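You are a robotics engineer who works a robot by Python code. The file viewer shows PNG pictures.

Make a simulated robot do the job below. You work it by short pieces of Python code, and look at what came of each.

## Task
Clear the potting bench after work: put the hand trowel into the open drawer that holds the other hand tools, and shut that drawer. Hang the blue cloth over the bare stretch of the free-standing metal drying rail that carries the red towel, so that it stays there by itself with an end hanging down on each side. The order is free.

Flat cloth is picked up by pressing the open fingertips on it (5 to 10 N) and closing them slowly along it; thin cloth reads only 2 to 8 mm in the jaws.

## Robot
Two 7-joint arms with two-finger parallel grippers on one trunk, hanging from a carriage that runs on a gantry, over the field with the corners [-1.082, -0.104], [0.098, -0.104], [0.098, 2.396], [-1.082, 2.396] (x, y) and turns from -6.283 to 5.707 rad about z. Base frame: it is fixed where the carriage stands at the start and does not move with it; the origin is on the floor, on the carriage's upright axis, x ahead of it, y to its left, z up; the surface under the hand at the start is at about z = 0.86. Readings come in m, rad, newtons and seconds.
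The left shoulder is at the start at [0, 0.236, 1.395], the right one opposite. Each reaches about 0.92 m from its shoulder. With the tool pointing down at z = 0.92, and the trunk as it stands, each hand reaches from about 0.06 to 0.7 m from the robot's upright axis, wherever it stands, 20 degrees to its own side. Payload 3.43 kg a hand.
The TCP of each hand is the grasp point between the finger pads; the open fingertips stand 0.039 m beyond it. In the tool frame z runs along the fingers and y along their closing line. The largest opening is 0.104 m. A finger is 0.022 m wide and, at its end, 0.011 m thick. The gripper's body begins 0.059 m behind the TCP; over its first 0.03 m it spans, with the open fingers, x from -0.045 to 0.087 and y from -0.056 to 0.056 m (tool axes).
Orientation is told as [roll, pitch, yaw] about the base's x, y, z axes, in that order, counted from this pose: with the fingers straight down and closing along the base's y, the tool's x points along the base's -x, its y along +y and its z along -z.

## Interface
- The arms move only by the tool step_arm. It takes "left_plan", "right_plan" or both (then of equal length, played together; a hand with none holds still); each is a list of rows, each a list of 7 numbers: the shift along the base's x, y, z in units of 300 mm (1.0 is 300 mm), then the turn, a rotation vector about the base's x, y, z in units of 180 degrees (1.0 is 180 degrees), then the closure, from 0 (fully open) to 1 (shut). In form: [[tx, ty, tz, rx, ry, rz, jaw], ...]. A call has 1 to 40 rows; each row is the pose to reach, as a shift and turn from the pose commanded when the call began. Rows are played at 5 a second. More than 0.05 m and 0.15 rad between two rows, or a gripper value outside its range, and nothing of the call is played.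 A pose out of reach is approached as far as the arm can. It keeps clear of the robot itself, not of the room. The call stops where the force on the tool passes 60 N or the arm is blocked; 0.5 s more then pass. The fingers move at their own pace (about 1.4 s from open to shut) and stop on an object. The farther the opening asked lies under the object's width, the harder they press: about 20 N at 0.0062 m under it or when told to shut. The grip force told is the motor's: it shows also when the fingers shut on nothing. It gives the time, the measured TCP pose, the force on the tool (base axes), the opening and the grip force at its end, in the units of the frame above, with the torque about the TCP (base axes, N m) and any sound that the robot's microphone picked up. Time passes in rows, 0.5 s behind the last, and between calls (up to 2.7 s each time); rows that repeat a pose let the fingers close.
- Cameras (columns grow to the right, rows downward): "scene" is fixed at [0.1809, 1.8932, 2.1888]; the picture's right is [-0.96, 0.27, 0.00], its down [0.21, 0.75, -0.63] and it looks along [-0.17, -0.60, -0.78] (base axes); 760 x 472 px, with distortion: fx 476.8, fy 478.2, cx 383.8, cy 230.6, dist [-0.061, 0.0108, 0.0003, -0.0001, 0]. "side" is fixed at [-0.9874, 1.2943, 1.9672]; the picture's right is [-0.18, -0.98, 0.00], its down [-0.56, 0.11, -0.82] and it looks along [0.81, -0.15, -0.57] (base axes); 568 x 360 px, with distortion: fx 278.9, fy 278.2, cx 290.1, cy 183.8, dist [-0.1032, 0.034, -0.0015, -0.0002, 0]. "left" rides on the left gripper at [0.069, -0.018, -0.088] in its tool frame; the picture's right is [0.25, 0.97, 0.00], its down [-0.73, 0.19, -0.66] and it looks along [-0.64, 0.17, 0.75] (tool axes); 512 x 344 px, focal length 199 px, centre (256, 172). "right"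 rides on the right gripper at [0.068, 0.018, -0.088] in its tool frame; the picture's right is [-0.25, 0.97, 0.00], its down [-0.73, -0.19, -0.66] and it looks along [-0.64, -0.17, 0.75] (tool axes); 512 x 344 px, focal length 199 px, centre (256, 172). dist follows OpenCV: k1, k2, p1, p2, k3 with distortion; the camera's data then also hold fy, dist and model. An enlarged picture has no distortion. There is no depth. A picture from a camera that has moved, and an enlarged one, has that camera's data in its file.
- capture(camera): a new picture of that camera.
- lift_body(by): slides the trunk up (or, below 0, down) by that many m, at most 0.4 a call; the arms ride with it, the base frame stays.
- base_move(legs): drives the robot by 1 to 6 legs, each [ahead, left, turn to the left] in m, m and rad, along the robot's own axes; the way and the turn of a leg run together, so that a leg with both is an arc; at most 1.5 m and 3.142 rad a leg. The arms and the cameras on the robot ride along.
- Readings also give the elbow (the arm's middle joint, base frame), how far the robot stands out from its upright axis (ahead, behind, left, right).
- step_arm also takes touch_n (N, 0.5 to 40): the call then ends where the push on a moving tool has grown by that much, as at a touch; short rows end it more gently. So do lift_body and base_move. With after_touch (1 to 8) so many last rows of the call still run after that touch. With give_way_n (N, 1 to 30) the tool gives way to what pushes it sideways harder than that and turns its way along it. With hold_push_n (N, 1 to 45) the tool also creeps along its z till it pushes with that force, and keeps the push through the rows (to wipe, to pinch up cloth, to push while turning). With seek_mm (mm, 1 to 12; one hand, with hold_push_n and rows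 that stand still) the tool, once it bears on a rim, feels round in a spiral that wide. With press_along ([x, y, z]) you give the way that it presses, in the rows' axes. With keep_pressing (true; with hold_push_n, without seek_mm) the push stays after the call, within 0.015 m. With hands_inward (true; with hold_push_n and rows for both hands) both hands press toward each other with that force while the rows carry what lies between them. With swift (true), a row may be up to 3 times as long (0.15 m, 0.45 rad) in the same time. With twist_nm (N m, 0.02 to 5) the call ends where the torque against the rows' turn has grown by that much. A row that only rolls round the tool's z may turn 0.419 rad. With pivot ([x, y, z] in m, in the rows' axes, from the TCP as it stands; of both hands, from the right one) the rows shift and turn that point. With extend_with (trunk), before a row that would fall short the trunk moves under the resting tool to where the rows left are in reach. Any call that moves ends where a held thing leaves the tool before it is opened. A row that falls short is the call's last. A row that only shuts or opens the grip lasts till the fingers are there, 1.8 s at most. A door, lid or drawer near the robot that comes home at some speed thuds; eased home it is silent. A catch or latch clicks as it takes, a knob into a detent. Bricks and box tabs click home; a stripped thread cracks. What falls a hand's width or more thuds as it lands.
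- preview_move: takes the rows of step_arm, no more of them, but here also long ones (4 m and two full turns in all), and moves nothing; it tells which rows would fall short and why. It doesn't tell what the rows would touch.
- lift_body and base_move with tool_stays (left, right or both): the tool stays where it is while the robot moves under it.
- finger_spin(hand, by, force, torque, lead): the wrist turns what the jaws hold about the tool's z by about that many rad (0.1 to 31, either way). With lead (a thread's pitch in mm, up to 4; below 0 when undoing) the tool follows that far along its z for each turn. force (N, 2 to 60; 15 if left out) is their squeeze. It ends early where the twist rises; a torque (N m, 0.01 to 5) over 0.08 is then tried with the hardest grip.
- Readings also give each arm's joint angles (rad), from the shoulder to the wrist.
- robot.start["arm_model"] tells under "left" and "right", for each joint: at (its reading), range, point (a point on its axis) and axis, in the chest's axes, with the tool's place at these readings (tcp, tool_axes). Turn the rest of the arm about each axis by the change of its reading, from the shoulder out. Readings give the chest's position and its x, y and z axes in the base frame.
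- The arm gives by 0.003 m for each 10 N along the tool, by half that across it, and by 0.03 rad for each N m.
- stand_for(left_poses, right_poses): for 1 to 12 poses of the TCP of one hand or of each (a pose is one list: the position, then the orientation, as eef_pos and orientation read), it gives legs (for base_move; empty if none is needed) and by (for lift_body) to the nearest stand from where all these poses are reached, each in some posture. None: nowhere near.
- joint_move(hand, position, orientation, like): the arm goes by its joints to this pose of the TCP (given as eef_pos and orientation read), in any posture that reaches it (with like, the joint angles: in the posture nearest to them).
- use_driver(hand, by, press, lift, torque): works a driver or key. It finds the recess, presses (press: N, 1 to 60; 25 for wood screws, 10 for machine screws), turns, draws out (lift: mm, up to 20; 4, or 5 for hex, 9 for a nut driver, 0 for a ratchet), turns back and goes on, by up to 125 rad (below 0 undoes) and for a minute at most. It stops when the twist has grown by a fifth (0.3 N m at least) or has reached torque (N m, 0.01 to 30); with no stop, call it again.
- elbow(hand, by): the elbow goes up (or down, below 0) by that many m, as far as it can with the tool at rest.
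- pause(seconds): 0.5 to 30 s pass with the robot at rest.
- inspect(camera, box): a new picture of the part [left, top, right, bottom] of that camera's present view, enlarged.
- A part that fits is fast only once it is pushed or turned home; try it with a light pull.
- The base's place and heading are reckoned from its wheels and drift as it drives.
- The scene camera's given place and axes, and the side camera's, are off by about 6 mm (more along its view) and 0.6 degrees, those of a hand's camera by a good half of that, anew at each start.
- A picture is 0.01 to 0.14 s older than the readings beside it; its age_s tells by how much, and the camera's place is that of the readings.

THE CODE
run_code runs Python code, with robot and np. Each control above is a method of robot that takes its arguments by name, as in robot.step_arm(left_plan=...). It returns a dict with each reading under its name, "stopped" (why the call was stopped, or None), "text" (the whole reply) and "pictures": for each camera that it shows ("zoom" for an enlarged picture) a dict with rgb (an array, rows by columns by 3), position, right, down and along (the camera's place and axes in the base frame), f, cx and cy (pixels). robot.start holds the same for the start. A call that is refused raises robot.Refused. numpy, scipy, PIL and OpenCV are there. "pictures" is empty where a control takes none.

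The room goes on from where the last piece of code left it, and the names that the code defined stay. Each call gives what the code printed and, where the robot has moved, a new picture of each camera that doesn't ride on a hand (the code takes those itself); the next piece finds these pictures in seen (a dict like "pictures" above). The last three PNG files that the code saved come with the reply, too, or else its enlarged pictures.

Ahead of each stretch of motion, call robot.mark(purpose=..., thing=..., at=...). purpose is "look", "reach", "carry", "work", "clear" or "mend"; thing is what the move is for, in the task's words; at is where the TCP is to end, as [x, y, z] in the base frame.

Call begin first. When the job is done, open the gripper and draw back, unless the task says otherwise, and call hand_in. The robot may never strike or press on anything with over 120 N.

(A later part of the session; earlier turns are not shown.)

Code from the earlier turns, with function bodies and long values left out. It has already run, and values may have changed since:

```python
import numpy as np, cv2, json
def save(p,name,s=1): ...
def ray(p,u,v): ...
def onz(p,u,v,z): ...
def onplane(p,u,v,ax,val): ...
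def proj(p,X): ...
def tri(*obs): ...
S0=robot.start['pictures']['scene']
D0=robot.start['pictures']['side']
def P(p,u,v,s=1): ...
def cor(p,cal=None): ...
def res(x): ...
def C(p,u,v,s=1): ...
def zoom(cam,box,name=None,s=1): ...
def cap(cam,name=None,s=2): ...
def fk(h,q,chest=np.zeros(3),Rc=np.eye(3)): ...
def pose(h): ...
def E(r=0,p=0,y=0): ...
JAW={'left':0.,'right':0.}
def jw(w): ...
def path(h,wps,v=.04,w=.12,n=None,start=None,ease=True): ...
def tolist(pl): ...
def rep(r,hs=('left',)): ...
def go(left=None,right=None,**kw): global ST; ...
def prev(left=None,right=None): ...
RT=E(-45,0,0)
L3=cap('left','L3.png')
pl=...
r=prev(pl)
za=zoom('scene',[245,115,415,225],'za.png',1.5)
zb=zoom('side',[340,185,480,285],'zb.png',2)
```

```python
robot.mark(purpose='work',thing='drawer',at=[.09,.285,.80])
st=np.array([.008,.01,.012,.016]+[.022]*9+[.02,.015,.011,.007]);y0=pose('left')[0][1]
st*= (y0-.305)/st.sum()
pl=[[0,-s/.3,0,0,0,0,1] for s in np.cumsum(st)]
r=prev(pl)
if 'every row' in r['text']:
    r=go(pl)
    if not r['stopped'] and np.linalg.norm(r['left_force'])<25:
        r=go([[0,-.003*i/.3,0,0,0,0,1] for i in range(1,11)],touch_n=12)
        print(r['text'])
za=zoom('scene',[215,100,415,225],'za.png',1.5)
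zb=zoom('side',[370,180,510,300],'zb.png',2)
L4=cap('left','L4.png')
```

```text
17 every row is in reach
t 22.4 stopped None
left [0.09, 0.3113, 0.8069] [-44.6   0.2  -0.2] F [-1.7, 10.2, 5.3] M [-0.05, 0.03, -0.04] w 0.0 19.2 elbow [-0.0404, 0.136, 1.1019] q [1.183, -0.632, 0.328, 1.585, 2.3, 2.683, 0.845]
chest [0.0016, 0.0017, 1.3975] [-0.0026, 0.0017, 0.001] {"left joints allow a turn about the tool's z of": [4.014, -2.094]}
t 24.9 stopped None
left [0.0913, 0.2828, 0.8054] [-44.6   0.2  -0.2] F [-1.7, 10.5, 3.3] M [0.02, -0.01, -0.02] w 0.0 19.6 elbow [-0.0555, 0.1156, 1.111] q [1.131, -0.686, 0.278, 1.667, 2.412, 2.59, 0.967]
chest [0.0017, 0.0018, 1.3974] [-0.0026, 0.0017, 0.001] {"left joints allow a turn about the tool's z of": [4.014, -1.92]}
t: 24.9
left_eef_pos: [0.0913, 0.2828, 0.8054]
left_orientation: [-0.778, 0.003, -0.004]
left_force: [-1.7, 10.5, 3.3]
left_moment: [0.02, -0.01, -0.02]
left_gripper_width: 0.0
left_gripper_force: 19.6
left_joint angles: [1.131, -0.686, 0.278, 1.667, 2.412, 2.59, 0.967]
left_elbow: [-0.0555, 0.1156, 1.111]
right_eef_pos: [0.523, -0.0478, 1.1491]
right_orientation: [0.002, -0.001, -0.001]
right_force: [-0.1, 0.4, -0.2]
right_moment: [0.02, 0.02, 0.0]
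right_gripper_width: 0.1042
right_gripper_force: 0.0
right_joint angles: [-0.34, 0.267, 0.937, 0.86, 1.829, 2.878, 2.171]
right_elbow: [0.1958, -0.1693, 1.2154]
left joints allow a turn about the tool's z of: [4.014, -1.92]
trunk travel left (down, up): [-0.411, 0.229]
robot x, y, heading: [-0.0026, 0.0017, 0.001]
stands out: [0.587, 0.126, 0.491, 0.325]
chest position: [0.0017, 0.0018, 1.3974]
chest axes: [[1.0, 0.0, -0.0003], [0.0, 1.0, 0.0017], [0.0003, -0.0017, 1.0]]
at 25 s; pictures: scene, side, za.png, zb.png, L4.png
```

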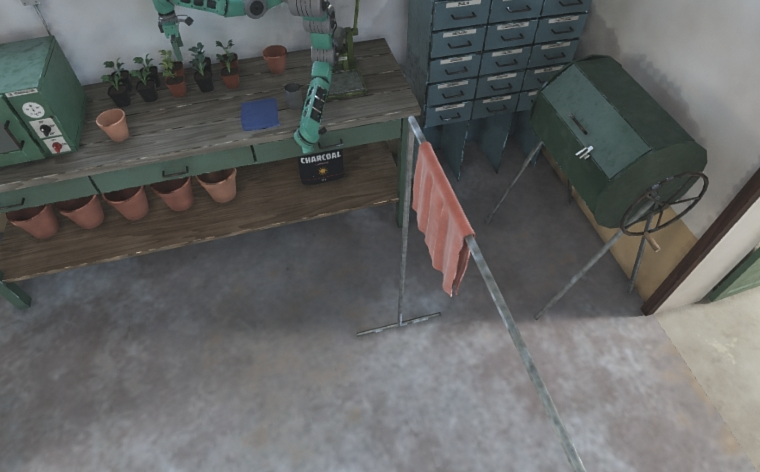

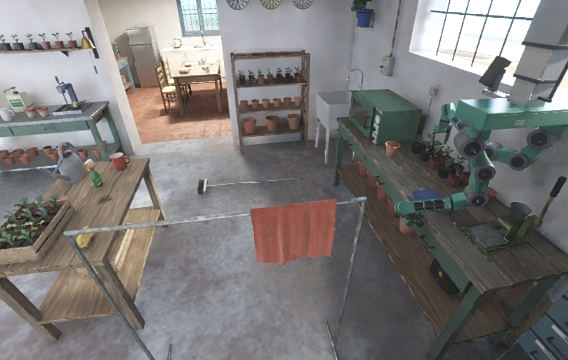

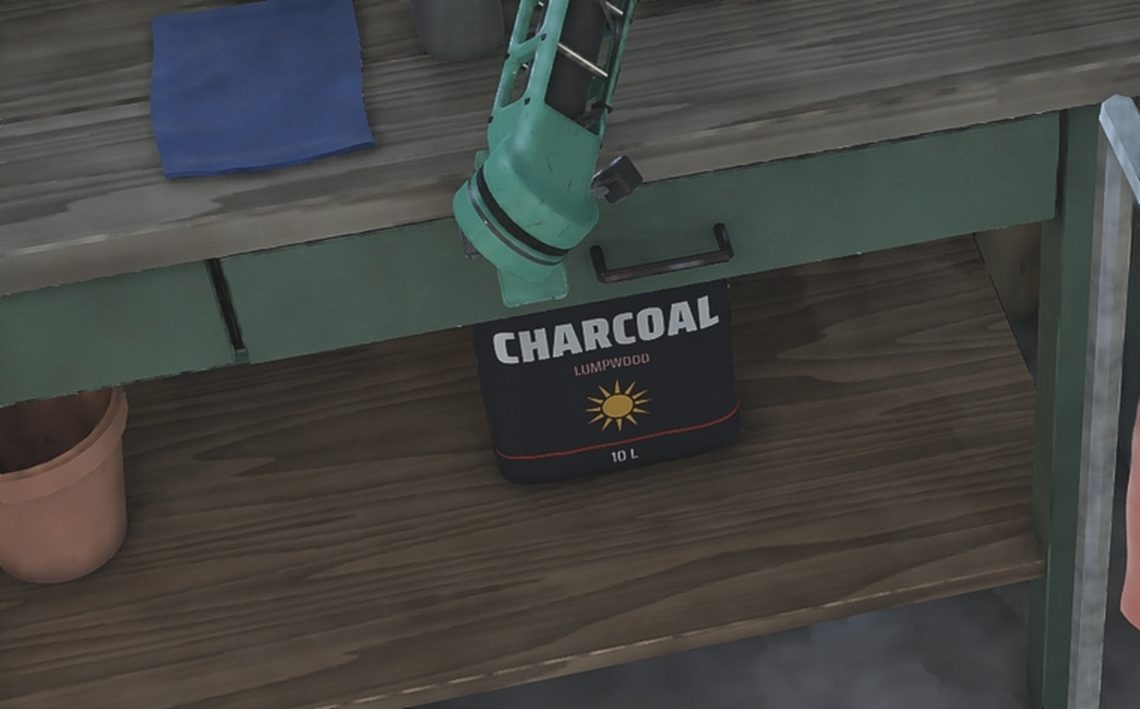

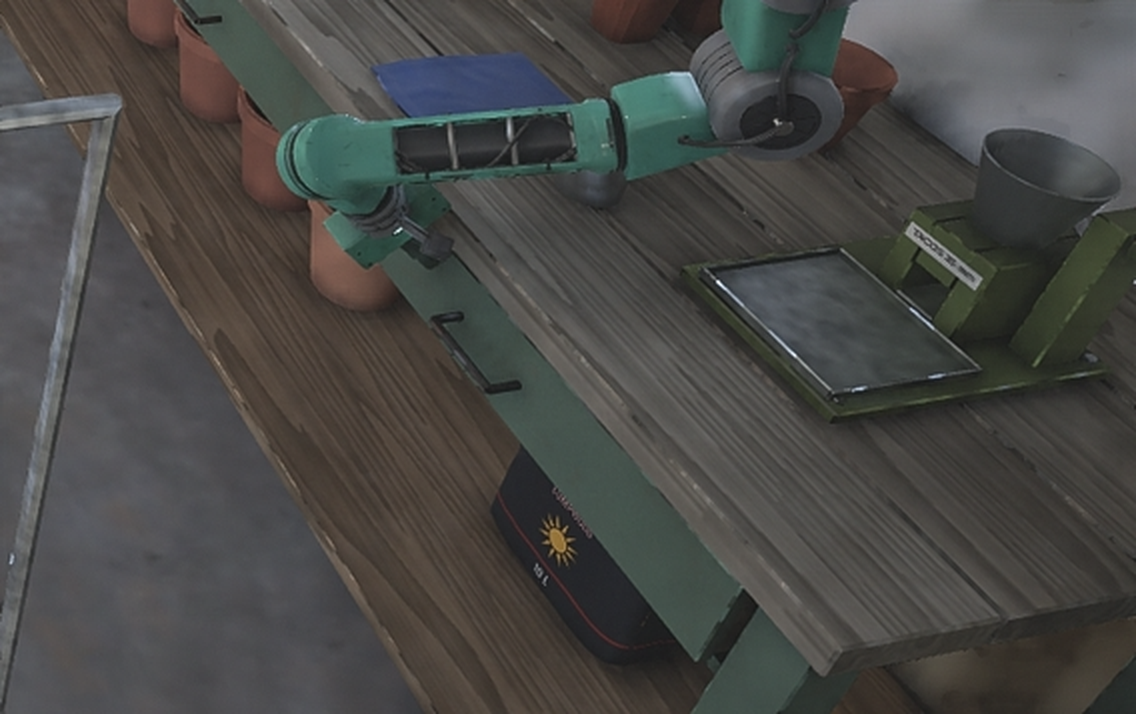

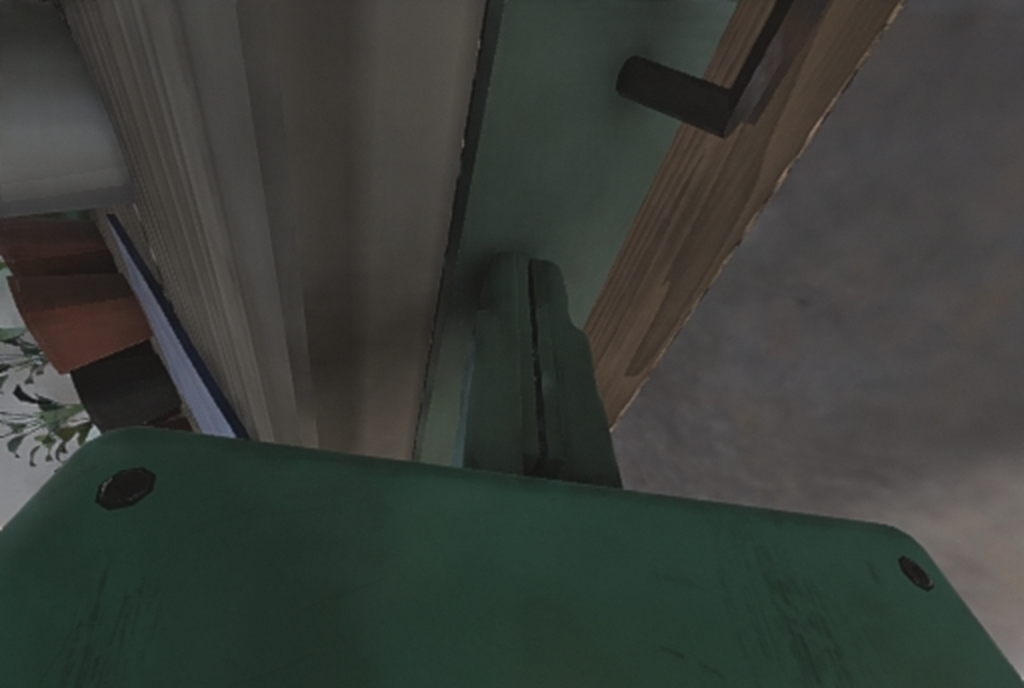

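```python
print('root',tri(C(za,596,249,1.5),C(zb,462,316,2),C(L4,628,79,2)),tri(C(za,719,227,1.5),C(zb,520,385,2)))
robot.mark(purpose='work',thing='drawer',at=[.09,.279,.803])
r=go([[0,-.002*i/.3,0,0,0,0,1] for i in range(1,8)],touch_n=10)
za=zoom('scene',[215,100,415,225],'za.png',1.5)
zb=zoom('side',[400,180,460,218],'zb.png',2)
zc=zoom('left',[20,85,140,225],'zc.png',2)
```

```text
root (array([0.0321, 0.2594, 0.7596]), [0.0009, 0.0002, 0.001]) (array([-0.0682,  0.2596,  0.7598]), [0.0005, 0.0005])
t 26.9 stopped stopped in row 7 (left hand): the force on the tool changed by as much as was asked; the commanded pose now lies on the row's line, as far along as the tool got
left [0.0911, 0.2766, 0.8043] [-43.9   0.2  -0.3] F [-0.3, 9.1, 1.6] M [0.06, 0.05, 0.04] w 0.0 19.7 elbow [-0.0625, 0.1118, 1.1106] q [1.115, -0.698, 0.264, 1.691, 2.443, 2.553, 1.009]
chest [0.0018, 0.0014, 1.3975] [-0.0026, 0.0016, 0.001] {"left joints allow a turn about the tool's z of": [4.014, -1.92], 'heard': 'thud', 'stopped in row 7 (left hand)': "the force on the tool changed by as much as was asked; the commanded pose now lies on the row's line, as far along as the tool got"}
at 27 s; pictures: scene, side, za.png, zb.png, zc.png
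```

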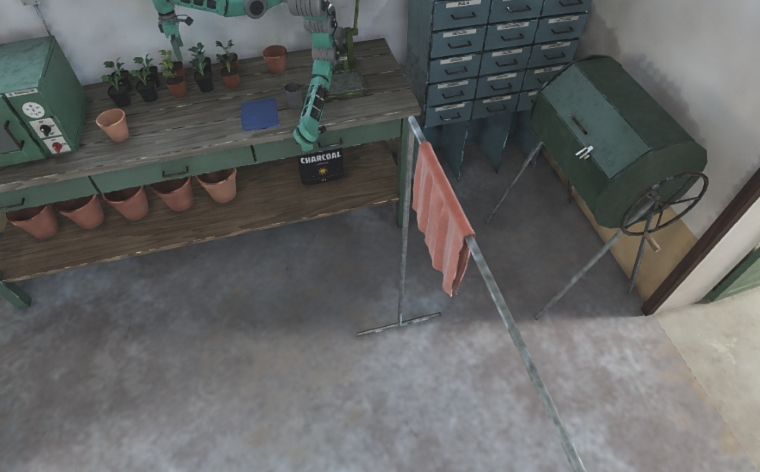

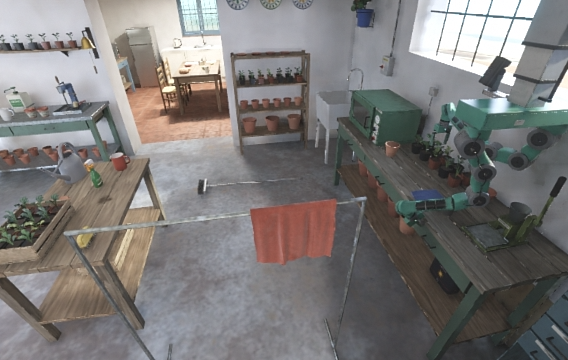

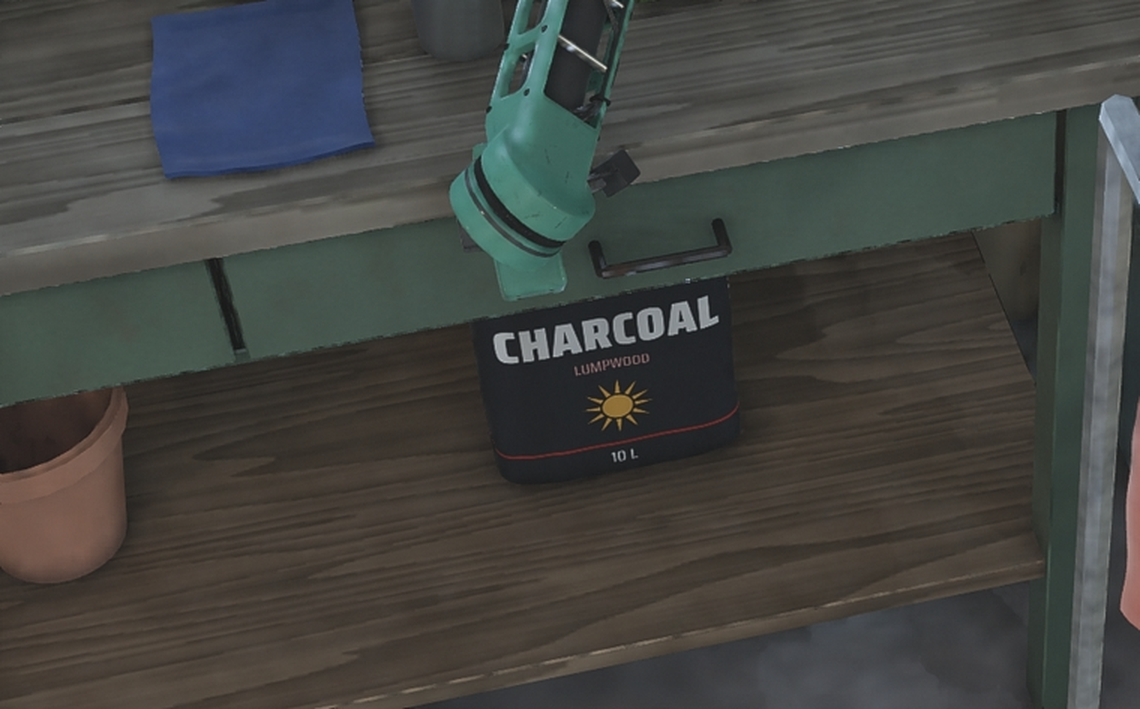

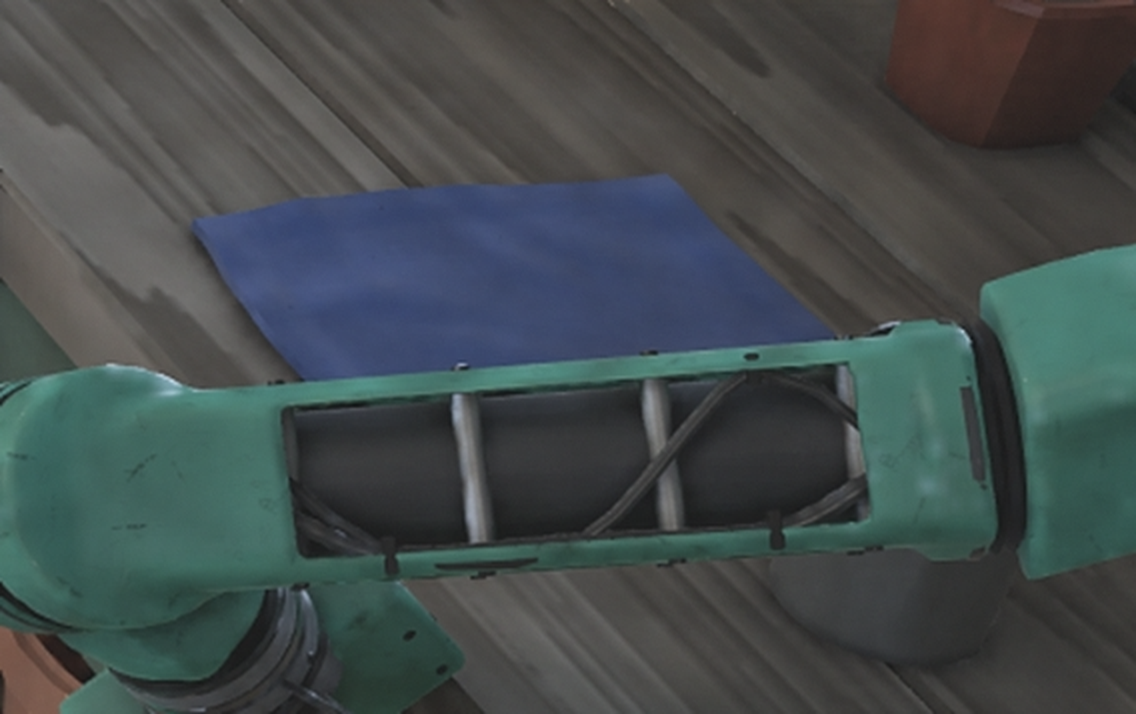

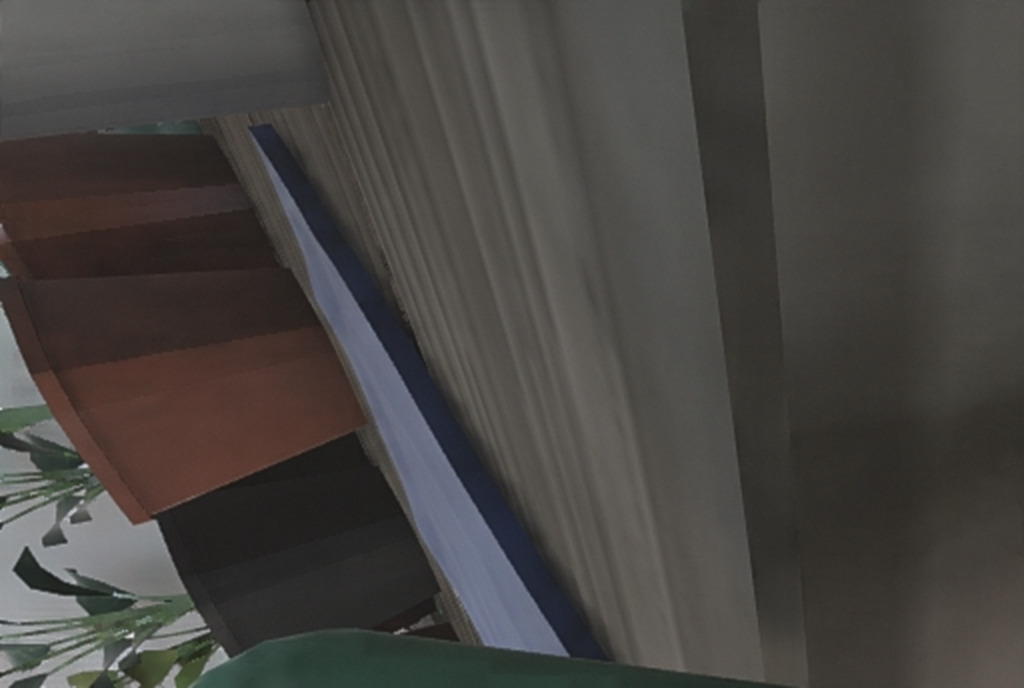

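```python
RC=E(0,0,-2)
robot.mark(purpose='reach',thing='blue cloth',at=[.262,.181,.902])
pl=path('left',[([.097,.315,.835],E(-43),1),([.15,.32,.93],E(-22),.85),([.24,.215,.965],E(-3,0,-2),jw(.056)),([.262,.181,.935],RC,jw(.056))],v=.035)
r=prev(pl)
if 'every row' in r['text']: go(pl)
L5=cap('left','L5.png')
za=zoom('scene',[215,70,415,195],'za.png',1.5)
zb=zoom('side',[370,160,510,280],'zb.png',2)
```

```text
13 every row is in reach
t 29.9 stopped None
left [0.2599, 0.175, 0.9328] [-1.5  0.  -1.7] F [0.4, -0.4, 0.1] M [-0.01, 0.01, -0.03] w 0.0555 0.0 elbow [-0.1068, 0.2587, 1.101] q [-0.208, -0.606, 0.276, 2.126, 2.361, 2.246, 2.52]
chest [-0.0002, 0.0003, 1.3977] [-0.0026, 0.0017, 0.001] {"left joints allow a turn about the tool's z of": [5.585, -0.349]}
at 30 s; pictures: scene, side, L5.png, za.png, zb.png
```

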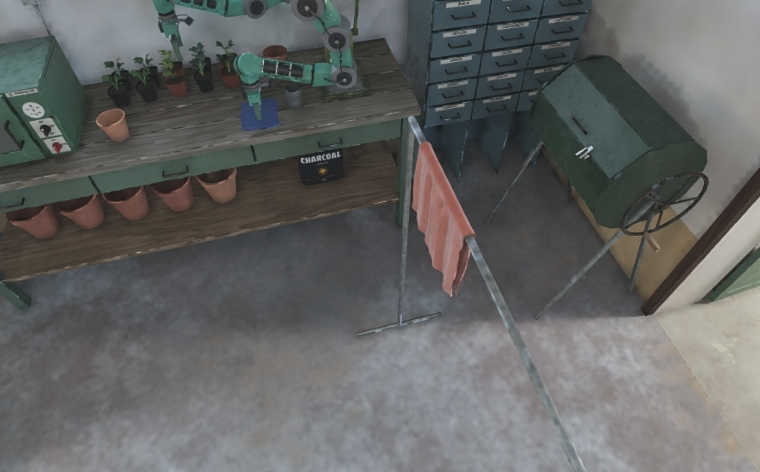

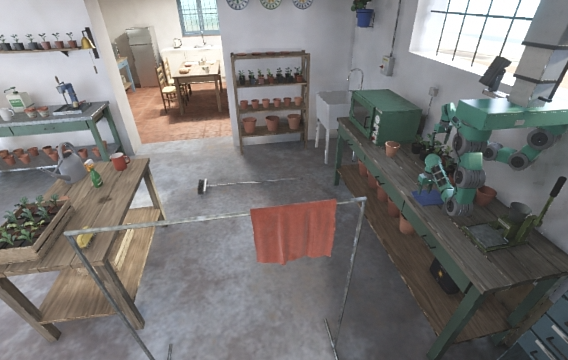

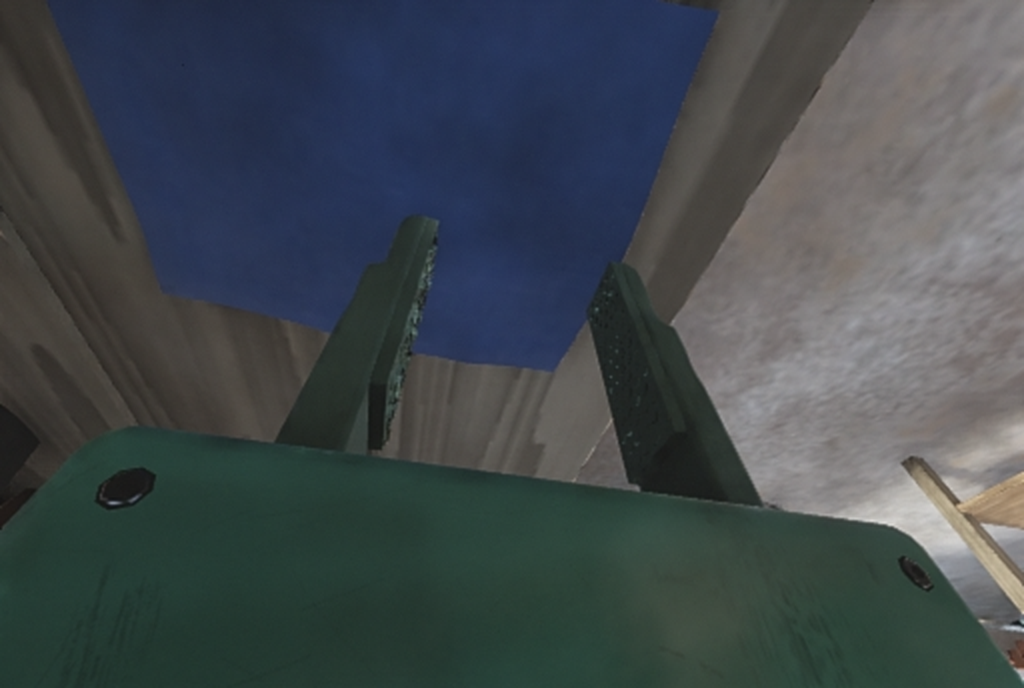

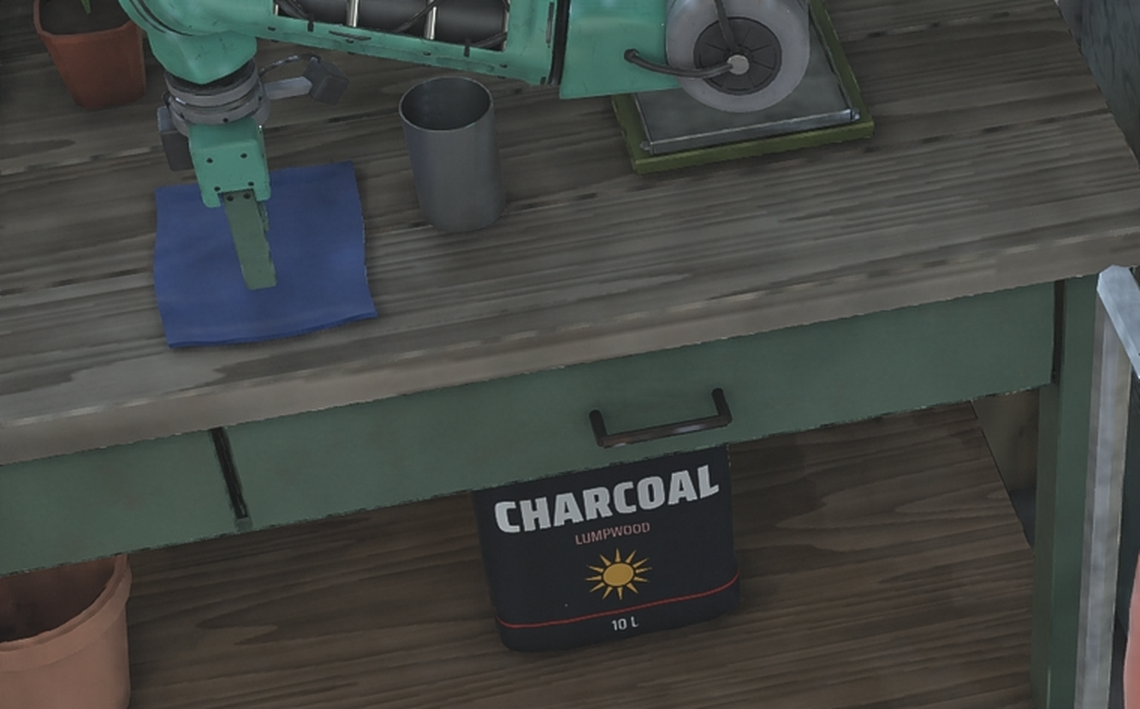

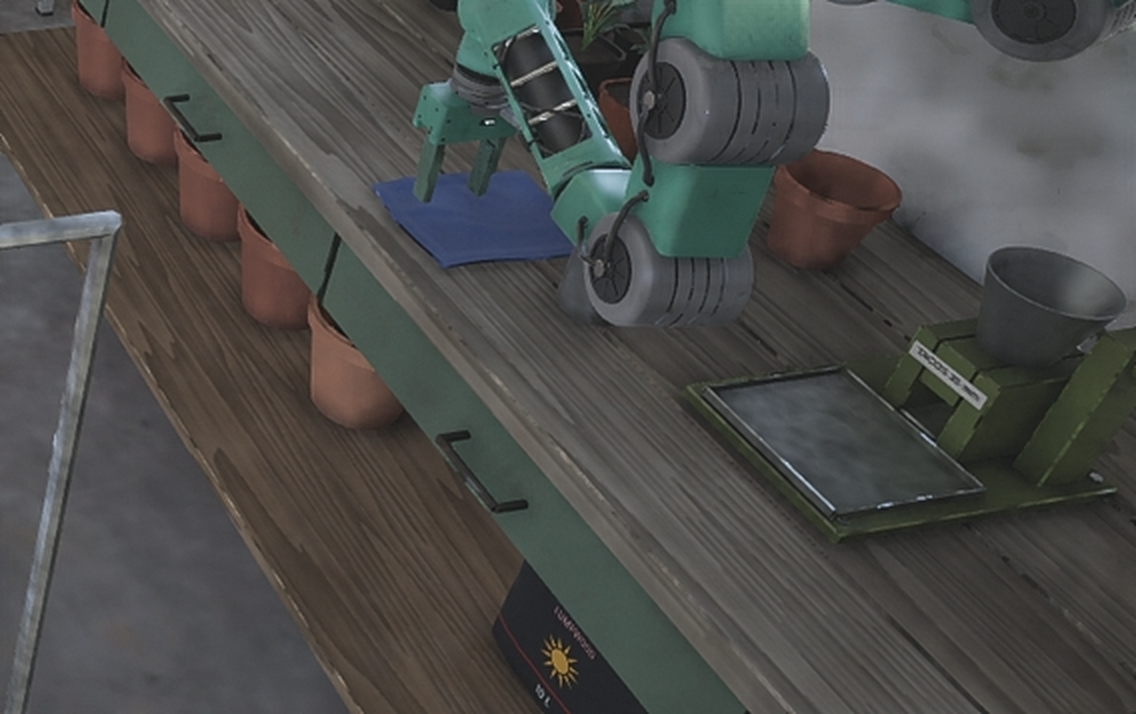

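```python
print('drawer roots',tri(C(za,595,414,1.5),C(zb,469,436,2)),tri(C(za,717,392,1.5),C(zb,526,505,2)))
for u,v in((718,12),(655,180),(625,255),(553,372),(163,291),(58,20)): print(onz(*C(L5,u,v,2),.866))
zc=zoom('side',[412,190,447,212],'zc.png',2)
zd=zoom('left',[290,0,390,67],'zd.png',2)
```

```text
drawer roots (array([0.0315, 0.2527, 0.7582]), [0.0001, 0.0001]) (array([-0.068 ,  0.2537,  0.759 ]), [0.0001, 0.0001])
[0.1829 0.2177 0.866 ]
[0.232  0.2214 0.866 ]
[0.2638 0.223  0.866 ]
[0.3389 0.2134 0.866 ]
[0.3325 0.0192 0.866 ]
[0.2298 0.0214 0.866 ]
at 30 s; pictures: zc.png, zd.png
```

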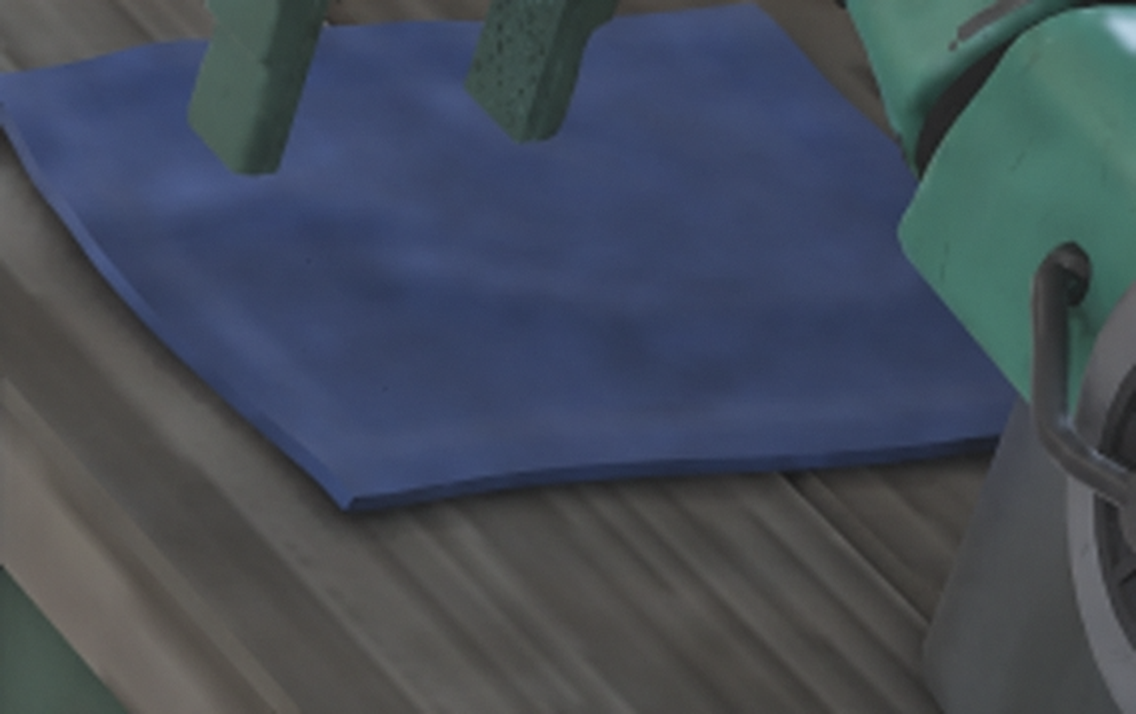

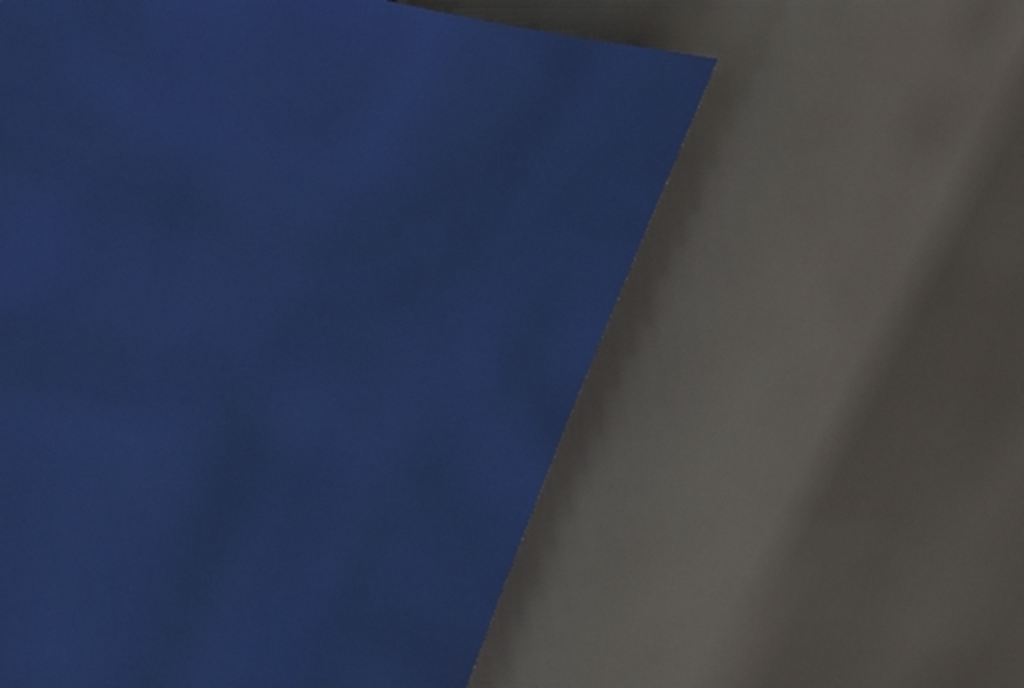

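```python
robot.mark(purpose='reach',thing='blue cloth',at=[.261,.179,.902])
pl=path('left',[([.261,.179,.916],RC,jw(.056)),([.261,.179,.906],RC,jw(.056))],v=.01,ease=False)
go(pl)
j0=jw(.056)
pl=[[0,0,0,0,0,0,j0]]*5+[[0,0,0,0,0,0,j0+(1-j0)*i/10] for i in range(1,11)]
r=go(pl,hold_push_n=7)
L6=cap('left','L6.png')
za=zoom('scene',[215,80,315,142],'za.png',1.5)
zb=zoom('side',[400,175,470,219],'zb.png',2)
```

```text
t 31.0 stopped None
left [0.262, 0.1806, 0.9063] [ 0.1  0.  -2. ] F [-0.4, -0.2, 0.3] M [0.01, -0.01, 0.01] w 0.0555 0.1 elbow [-0.1093, 0.2588, 1.0977] q [-0.213, -0.588, 0.232, 2.082, 2.396, 2.145, 2.576]
chest [0.0, 0.0003, 1.3977] [-0.0026, 0.0017, 0.001] {"left joints allow a turn about the tool's z of": [5.585, -0.349]}
t 68.6 stopped None
left [0.262, 0.1806, 0.8845] [ 0.1  0.1 -1.7] F [-2.2, 1.3, 7.7] M [0.03, 0.01, 0.0] w 0.0059 4.9 elbow [-0.1084, 0.2597, 1.0969] q [-0.209, -0.569, 0.201, 2.042, 2.443, 2.066, 2.621]
chest [-0.0002, 0.0005, 1.3977] [-0.0026, 0.0017, 0.001] {'left_mean force': [-0.71, 0.04, 6.61], 'right_mean force': [0.0, 0.02, 0.0], "left joints allow a turn about the tool's z of": [5.585, -0.349]}
at 69 s; pictures: scene, side, L6.png, za.png, zb.png
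```

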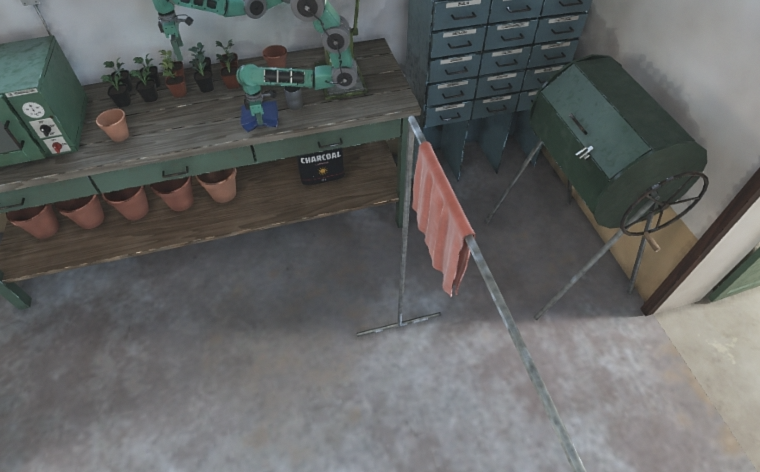

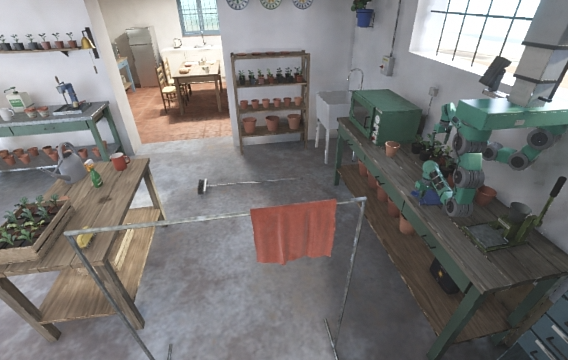

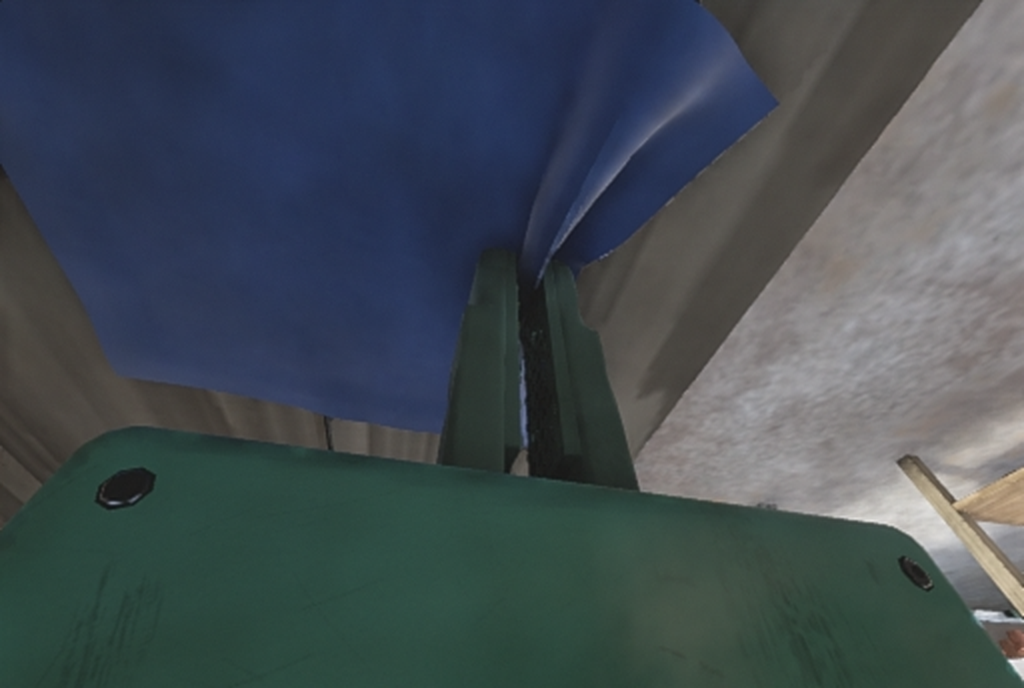

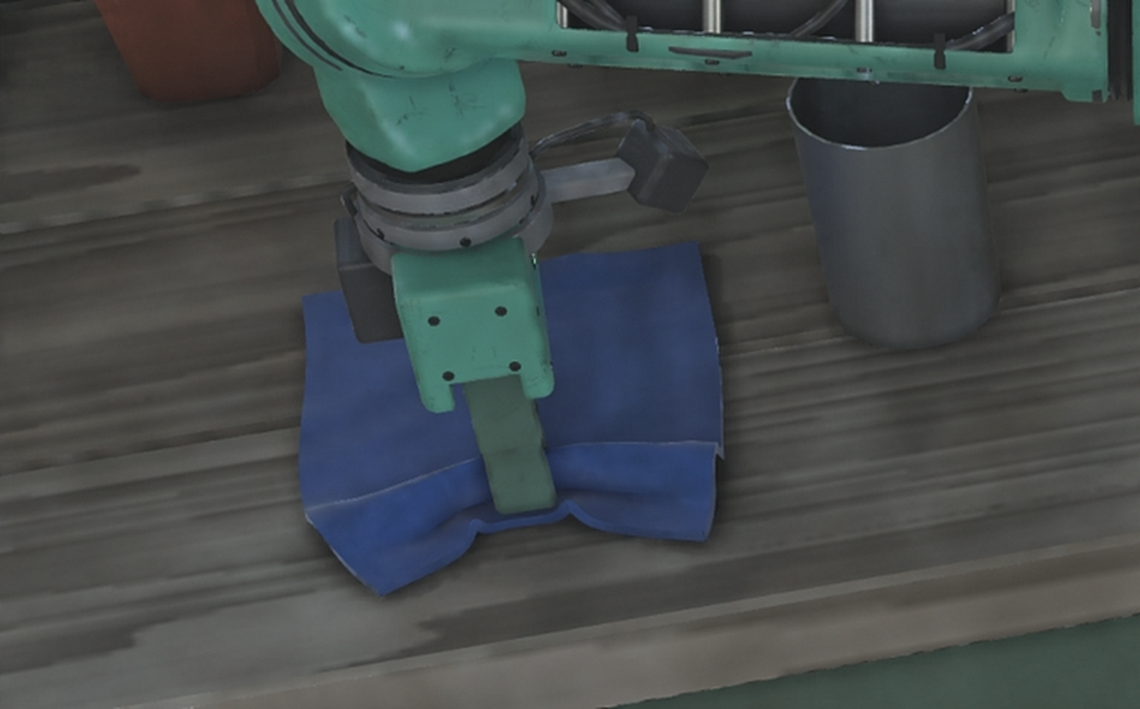

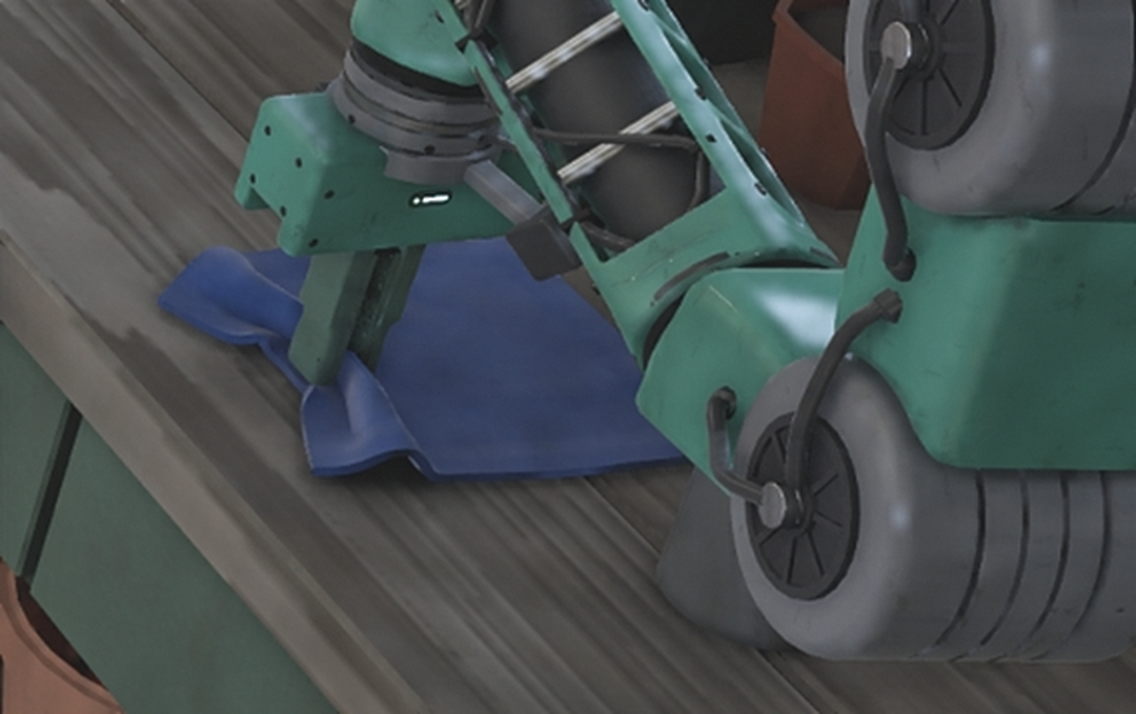

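```python
print('fingertip',tri(C(za,555,505,1.5),C(zb,313,383,2)))
print('tip by plane',onplane(*C(za,525,511,1.5),1,.1806+.003+.011),onplane(*C(zb,322,384,2),0,.251))
print('corner',tri(C(za,709,538,1.5),C(zb,313,470,2),C(L6,779,104,2)))
print('corner back',tri(C(za,302,296,1.5),C(L6,115,374,2)))
print('finger in hand cam',onplane(*C(L6,497,250,2),0,.251),L6['position'])
r=robot.capture(camera='right');print({k:v for k,v in r.items() if k!='pictures'})
```

```text
fingertip (array([0.2518, 0.1955, 0.8658]), [0.0001, 0.0001])
tip by plane [0.2634 0.1946 0.8645] [0.251  0.1916 0.8654]
corner (array([0.1983, 0.2296, 0.8655]), [0.0011, 0.0007, 0.0013])
corner back (array([0.3344, 0.0397, 0.8663]), [0.0002, 0.0002])
finger in hand cam [0.251  0.1719 0.8669] [0.1928 0.1654 0.9732]
{'stopped': None, 'text': 'taken', 'taken': ''}
at 69 s; pictures: none, as the robot has not moved
```

```python
robot.mark(purpose='carry',thing='blue cloth',at=[.63,.18,1.15])
pl=path('left',[([.264,.175,.95],RC,1),([.29,.17,1.03],RC,1),([.42,.175,1.095],E(),1),([.63,.18,1.15],E(),1)],v=.026)
r=prev(pl)
if 'every row' in r['text']: go(pl)
L7=cap('left','L7.png')
print(proj(cor(S0),[.63,.18,1.07]),proj(cor(D0),[.63,.18,1.07]))
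def zat(cam,X,hw,name,s):
    p=cor(S0 if cam=='scene' else D0);u,v=proj(p,X);H,W=p['rgb'].shape[:2]
    hh=hw*H/W;u=np.clip(u,hw,W-hw);v=np.clip(v,hh,H-hh)
    return zoom(cam,[int(u-hw),int(v-hh),int(u+hw),int(v+hh)],name,s)
za=zat('scene',[.63,.18,1.09],63,'za.png',1.5)
zb=zat('side',[.63,.18,1.09],47,'zb.png',2)
```

```text
22 every row is in reach
t 73.5 stopped None
left [0.6281, 0.1793, 1.1492] [ 0.1 -0.1 -0.1] F [0.2, 1.0, 0.3] M [0.0, -0.03, -0.05] w 0.0049 20.2 elbow [0.2682, 0.2101, 1.2504] q [-0.091, 0.7, 0.506, 0.764, 2.089, 2.587, 2.176]
chest [-0.0003, 0.0003, 1.3977] [-0.0026, 0.0017, 0.001] {"left joints allow a turn about the tool's z of": [5.411, -0.873]}
[156.2271  97.791 ] [400.1284 145.1716]
at 75 s; pictures: scene, side, L7.png, za.png, zb.png
```

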